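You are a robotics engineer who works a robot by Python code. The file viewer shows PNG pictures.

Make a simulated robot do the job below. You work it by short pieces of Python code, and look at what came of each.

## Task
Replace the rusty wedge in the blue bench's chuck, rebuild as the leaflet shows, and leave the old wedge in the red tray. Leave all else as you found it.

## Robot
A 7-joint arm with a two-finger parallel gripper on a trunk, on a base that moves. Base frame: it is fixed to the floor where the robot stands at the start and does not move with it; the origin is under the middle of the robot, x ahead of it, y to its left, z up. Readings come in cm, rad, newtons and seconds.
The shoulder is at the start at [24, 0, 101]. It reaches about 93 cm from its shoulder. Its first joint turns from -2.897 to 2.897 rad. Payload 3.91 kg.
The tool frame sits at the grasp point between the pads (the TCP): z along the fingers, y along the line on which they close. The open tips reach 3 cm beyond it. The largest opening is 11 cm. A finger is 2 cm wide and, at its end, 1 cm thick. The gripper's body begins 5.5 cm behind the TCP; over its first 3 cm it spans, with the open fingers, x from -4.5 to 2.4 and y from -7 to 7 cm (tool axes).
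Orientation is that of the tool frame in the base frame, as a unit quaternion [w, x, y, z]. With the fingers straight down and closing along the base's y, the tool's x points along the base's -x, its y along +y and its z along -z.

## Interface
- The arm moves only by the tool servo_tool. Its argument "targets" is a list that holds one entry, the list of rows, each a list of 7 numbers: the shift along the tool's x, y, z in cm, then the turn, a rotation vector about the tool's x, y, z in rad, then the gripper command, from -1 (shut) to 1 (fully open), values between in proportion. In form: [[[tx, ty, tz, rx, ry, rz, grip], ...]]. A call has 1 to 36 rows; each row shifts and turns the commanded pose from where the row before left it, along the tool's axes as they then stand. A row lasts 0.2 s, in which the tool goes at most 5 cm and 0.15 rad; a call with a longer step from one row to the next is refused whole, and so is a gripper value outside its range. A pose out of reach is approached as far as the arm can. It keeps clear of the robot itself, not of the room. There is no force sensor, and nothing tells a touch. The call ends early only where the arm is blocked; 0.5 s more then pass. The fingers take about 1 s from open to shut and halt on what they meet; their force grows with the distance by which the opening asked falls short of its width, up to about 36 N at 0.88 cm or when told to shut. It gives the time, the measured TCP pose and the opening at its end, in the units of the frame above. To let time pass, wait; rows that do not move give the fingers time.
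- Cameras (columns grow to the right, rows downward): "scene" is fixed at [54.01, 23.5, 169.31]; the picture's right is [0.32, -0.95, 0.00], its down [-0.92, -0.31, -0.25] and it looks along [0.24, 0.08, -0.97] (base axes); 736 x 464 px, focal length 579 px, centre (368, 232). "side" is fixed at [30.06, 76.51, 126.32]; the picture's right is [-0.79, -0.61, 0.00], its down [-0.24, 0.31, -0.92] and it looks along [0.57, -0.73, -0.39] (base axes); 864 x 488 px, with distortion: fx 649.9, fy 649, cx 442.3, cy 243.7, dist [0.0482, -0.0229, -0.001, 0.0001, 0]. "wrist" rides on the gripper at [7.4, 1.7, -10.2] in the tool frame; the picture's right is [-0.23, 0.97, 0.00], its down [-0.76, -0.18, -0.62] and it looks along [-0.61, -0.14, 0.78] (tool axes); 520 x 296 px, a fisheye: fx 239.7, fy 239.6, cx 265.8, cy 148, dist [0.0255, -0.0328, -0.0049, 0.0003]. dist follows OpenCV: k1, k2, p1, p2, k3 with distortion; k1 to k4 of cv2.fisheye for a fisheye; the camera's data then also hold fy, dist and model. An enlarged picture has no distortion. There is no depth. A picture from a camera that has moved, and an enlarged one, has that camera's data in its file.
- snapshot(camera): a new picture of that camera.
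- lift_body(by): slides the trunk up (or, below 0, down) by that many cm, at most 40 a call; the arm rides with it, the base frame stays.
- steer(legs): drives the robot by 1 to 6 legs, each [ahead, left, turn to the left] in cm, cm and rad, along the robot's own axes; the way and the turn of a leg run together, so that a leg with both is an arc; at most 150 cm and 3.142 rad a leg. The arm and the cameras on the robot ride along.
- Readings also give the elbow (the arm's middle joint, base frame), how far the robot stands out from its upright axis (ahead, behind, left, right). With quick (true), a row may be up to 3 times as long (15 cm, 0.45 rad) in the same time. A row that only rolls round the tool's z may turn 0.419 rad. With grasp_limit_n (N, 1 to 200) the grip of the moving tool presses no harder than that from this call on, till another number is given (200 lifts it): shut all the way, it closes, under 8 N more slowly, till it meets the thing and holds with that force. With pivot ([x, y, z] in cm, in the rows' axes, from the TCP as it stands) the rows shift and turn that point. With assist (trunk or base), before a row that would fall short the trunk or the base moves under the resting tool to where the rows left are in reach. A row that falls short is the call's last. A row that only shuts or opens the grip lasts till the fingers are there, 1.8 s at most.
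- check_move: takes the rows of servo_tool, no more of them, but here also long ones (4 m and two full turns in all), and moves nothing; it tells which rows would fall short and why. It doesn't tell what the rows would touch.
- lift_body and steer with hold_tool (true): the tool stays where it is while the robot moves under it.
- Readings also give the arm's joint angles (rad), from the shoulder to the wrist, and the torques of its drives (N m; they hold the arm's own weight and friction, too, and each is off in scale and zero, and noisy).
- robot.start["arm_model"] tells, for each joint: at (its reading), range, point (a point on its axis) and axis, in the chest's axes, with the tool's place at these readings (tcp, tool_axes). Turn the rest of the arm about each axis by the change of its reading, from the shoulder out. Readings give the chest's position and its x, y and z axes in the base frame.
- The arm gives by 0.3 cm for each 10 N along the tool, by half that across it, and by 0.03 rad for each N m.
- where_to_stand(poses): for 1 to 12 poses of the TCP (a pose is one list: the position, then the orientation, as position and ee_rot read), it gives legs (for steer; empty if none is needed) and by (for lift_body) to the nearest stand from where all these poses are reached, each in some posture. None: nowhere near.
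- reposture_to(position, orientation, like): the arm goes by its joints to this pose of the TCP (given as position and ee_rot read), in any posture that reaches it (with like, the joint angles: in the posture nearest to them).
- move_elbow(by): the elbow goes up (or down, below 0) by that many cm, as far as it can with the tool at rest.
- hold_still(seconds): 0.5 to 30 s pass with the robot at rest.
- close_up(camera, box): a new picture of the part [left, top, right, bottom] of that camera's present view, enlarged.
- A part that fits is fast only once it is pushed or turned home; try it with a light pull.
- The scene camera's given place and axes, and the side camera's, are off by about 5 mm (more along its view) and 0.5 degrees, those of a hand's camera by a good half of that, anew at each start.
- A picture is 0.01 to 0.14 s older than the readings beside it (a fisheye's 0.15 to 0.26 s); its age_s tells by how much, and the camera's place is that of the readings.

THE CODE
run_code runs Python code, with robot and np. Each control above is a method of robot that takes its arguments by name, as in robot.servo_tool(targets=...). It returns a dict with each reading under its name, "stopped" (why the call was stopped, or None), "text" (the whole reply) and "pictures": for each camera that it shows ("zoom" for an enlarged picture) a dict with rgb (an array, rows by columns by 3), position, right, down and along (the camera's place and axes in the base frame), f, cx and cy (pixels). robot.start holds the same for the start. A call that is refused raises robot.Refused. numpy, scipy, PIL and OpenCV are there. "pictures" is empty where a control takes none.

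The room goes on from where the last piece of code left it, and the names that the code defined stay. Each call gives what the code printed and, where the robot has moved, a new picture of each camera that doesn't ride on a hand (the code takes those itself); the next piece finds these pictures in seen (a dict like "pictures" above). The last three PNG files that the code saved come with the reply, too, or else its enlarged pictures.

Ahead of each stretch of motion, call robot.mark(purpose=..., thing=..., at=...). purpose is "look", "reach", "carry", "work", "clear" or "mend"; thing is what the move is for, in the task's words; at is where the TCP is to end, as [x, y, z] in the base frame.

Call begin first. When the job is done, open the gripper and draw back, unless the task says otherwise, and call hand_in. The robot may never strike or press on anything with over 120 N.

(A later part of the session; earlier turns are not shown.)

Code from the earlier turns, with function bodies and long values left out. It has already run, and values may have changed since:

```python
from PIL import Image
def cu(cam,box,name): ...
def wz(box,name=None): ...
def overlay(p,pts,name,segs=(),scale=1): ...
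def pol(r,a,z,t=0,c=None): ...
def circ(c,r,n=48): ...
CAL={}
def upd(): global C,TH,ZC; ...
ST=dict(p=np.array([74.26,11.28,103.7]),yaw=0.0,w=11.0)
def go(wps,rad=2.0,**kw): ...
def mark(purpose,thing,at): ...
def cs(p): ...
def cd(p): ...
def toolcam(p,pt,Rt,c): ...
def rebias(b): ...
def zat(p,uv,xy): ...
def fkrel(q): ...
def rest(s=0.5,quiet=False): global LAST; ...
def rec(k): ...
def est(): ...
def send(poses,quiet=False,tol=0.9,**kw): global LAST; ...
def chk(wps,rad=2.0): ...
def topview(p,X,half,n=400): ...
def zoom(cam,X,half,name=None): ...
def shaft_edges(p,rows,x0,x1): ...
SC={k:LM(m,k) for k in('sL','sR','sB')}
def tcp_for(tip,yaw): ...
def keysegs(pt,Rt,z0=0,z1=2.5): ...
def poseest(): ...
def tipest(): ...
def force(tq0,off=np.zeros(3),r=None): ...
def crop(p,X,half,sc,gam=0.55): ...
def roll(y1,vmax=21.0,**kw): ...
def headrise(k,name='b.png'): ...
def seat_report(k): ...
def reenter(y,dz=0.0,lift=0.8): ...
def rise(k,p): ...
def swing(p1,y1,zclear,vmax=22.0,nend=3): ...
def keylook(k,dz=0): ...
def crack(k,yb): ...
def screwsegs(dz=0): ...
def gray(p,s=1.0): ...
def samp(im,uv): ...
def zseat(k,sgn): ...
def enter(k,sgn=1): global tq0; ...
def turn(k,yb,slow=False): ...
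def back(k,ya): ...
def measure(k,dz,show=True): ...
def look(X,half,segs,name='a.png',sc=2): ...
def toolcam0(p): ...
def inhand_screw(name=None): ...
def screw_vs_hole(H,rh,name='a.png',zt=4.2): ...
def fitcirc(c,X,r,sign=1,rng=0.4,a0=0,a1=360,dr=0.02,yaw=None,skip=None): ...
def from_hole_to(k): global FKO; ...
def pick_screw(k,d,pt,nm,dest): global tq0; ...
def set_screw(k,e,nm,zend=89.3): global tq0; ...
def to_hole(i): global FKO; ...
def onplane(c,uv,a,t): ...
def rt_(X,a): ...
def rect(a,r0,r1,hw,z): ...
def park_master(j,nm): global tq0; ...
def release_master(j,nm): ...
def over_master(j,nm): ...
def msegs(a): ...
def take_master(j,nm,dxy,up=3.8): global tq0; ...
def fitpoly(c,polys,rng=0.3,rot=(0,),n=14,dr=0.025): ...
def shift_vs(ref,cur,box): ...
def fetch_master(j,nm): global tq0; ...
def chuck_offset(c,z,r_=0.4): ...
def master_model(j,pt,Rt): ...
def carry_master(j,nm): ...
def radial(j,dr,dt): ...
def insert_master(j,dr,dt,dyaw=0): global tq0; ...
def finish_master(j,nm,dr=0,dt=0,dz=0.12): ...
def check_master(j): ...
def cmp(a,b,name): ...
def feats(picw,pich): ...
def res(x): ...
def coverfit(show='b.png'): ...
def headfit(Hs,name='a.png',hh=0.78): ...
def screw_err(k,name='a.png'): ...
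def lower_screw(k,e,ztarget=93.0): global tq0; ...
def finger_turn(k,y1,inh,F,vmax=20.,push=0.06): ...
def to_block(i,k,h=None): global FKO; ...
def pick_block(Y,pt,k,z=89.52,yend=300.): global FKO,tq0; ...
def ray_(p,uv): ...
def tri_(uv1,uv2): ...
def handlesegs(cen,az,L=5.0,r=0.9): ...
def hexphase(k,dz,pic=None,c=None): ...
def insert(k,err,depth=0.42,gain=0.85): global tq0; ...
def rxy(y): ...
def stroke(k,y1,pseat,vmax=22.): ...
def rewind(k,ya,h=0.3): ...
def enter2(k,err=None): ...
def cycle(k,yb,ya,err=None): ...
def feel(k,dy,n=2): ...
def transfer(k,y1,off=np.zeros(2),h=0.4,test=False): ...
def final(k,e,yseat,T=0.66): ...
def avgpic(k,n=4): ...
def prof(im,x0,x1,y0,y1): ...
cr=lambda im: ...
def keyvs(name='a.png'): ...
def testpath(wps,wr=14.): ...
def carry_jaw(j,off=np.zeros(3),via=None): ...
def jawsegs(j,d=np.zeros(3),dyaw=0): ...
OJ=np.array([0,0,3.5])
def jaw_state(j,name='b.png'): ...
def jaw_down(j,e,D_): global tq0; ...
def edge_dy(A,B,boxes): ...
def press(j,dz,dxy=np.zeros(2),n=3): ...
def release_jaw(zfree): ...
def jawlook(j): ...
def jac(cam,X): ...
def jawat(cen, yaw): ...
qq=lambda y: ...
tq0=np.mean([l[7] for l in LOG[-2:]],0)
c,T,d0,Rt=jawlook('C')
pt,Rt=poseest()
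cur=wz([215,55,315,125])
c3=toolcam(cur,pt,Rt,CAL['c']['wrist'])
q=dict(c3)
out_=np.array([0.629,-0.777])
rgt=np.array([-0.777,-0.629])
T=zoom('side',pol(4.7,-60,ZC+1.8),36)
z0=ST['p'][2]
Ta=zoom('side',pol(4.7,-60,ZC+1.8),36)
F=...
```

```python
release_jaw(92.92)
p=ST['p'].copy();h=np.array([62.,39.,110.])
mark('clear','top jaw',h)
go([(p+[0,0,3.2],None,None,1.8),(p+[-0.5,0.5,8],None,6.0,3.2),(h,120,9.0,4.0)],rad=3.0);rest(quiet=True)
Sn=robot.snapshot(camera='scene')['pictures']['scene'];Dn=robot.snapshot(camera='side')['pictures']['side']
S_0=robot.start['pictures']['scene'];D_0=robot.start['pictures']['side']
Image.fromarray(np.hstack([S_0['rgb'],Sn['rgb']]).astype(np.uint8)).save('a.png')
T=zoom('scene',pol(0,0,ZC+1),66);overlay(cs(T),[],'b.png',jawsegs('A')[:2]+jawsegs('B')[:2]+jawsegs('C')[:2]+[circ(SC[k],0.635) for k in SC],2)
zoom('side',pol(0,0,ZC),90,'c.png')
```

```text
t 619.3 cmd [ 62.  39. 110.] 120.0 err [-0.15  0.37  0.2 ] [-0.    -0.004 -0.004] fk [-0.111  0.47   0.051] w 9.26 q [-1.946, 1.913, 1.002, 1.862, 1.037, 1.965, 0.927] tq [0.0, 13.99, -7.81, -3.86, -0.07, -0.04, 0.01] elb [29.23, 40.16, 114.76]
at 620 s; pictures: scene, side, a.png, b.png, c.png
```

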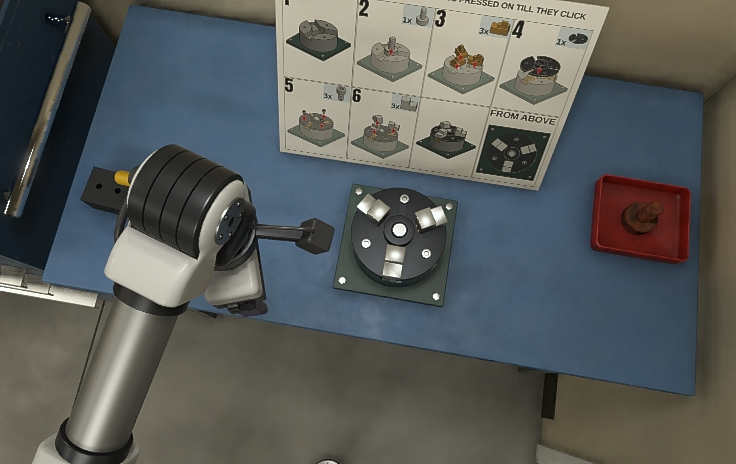

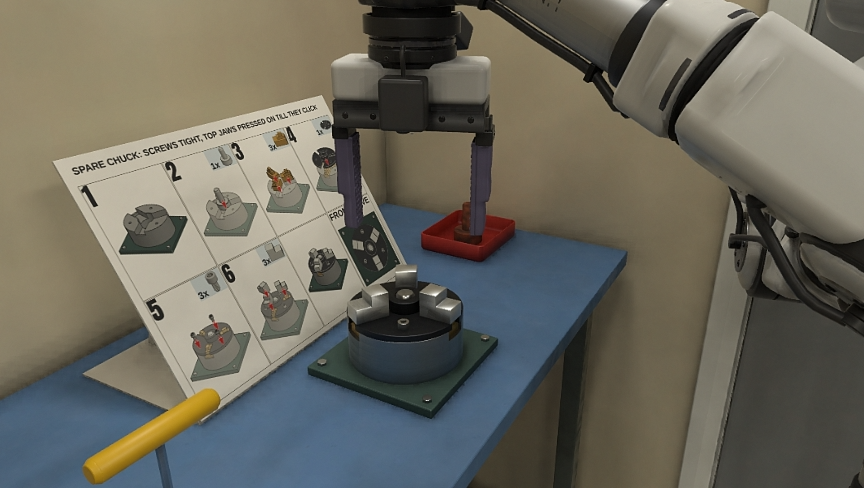

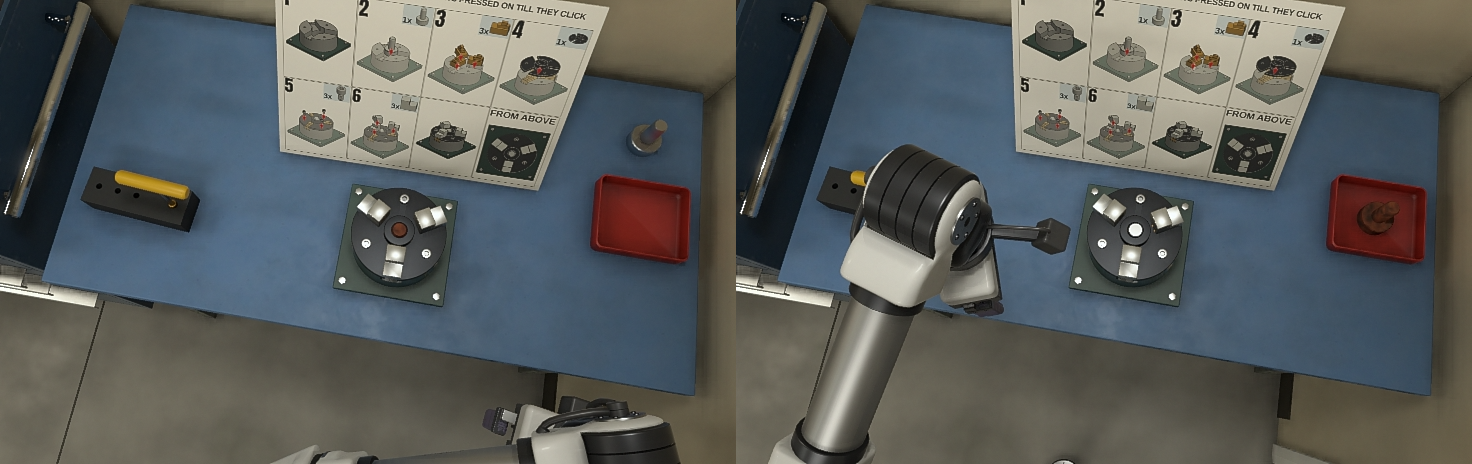

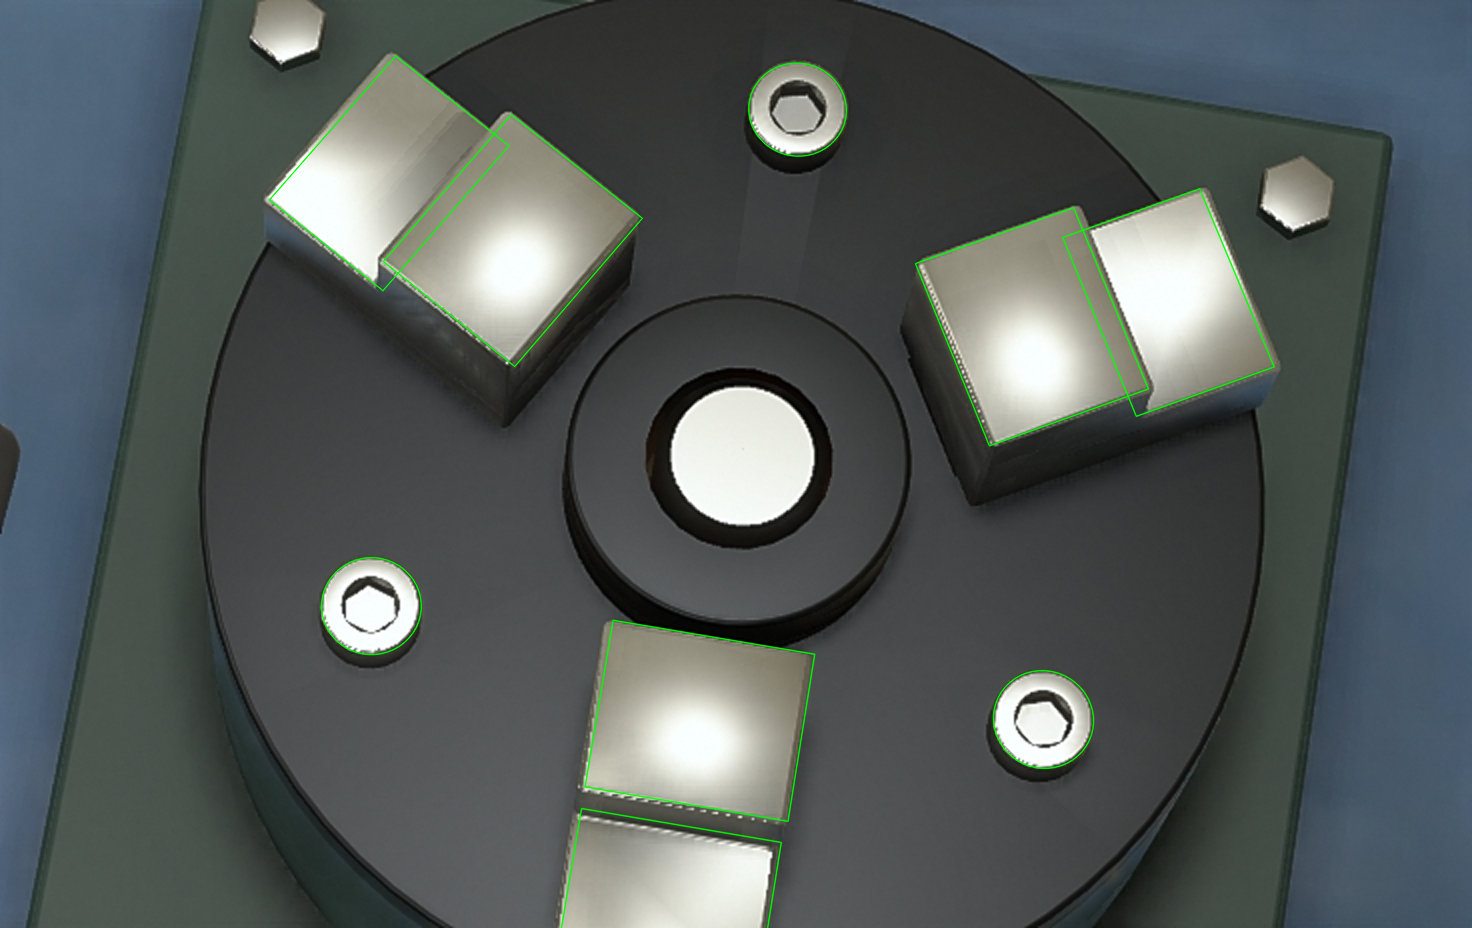

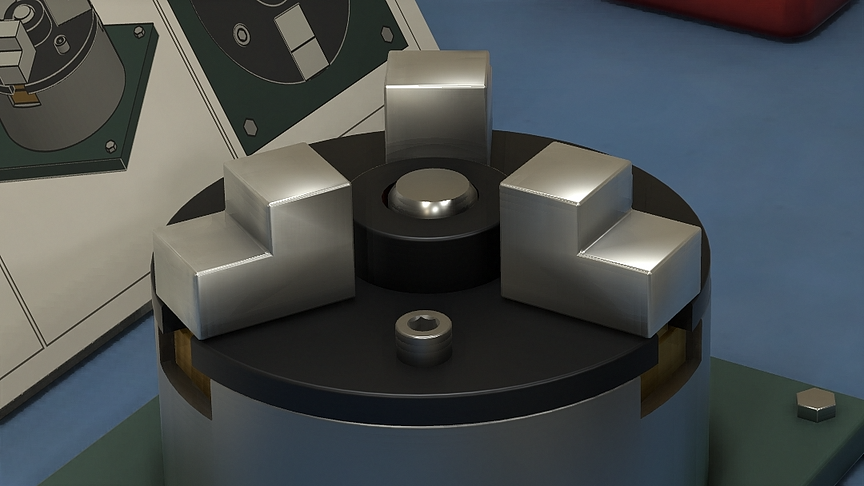

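```python
cu('scene',[345,95,555,185],'a.png');cu('scene',[570,165,710,275],'b.png')
Image.fromarray(np.hstack([D_0['rgb'],Dn['rgb']]).astype(np.uint8)).save('c.png')
```

```text
at 620 s; pictures: a.png, b.png, c.png
```

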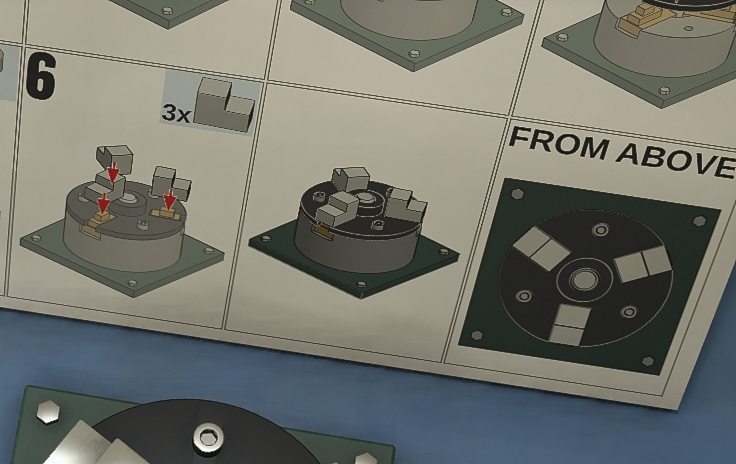

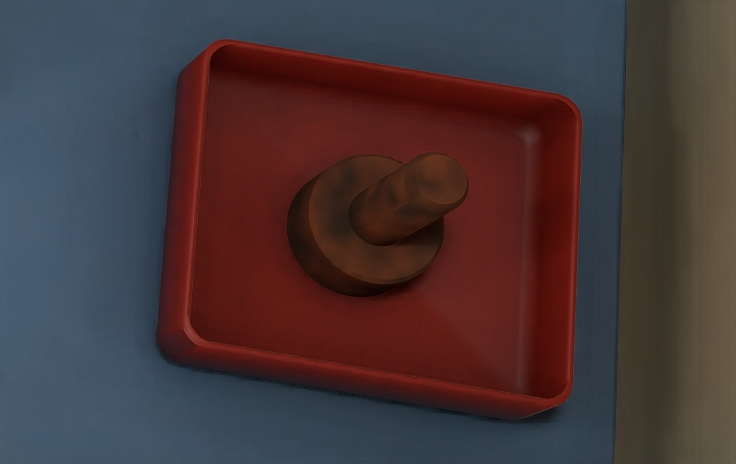

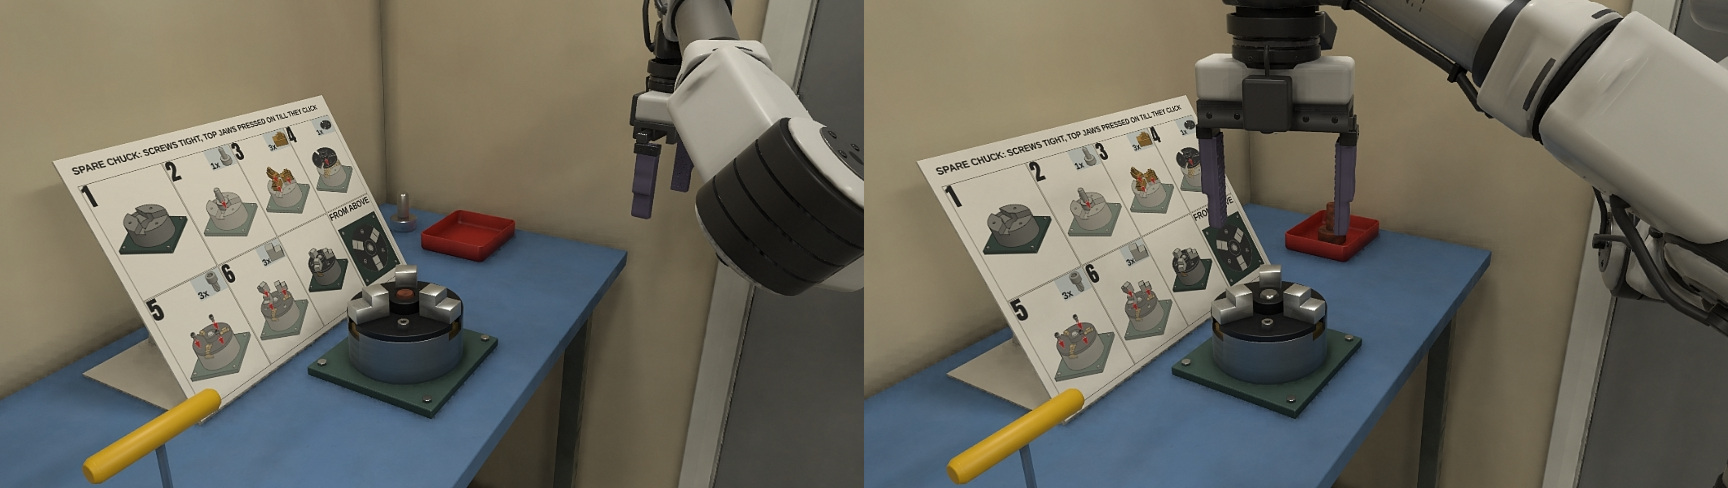

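Request:
hand_in()

```text
Handed in.
```

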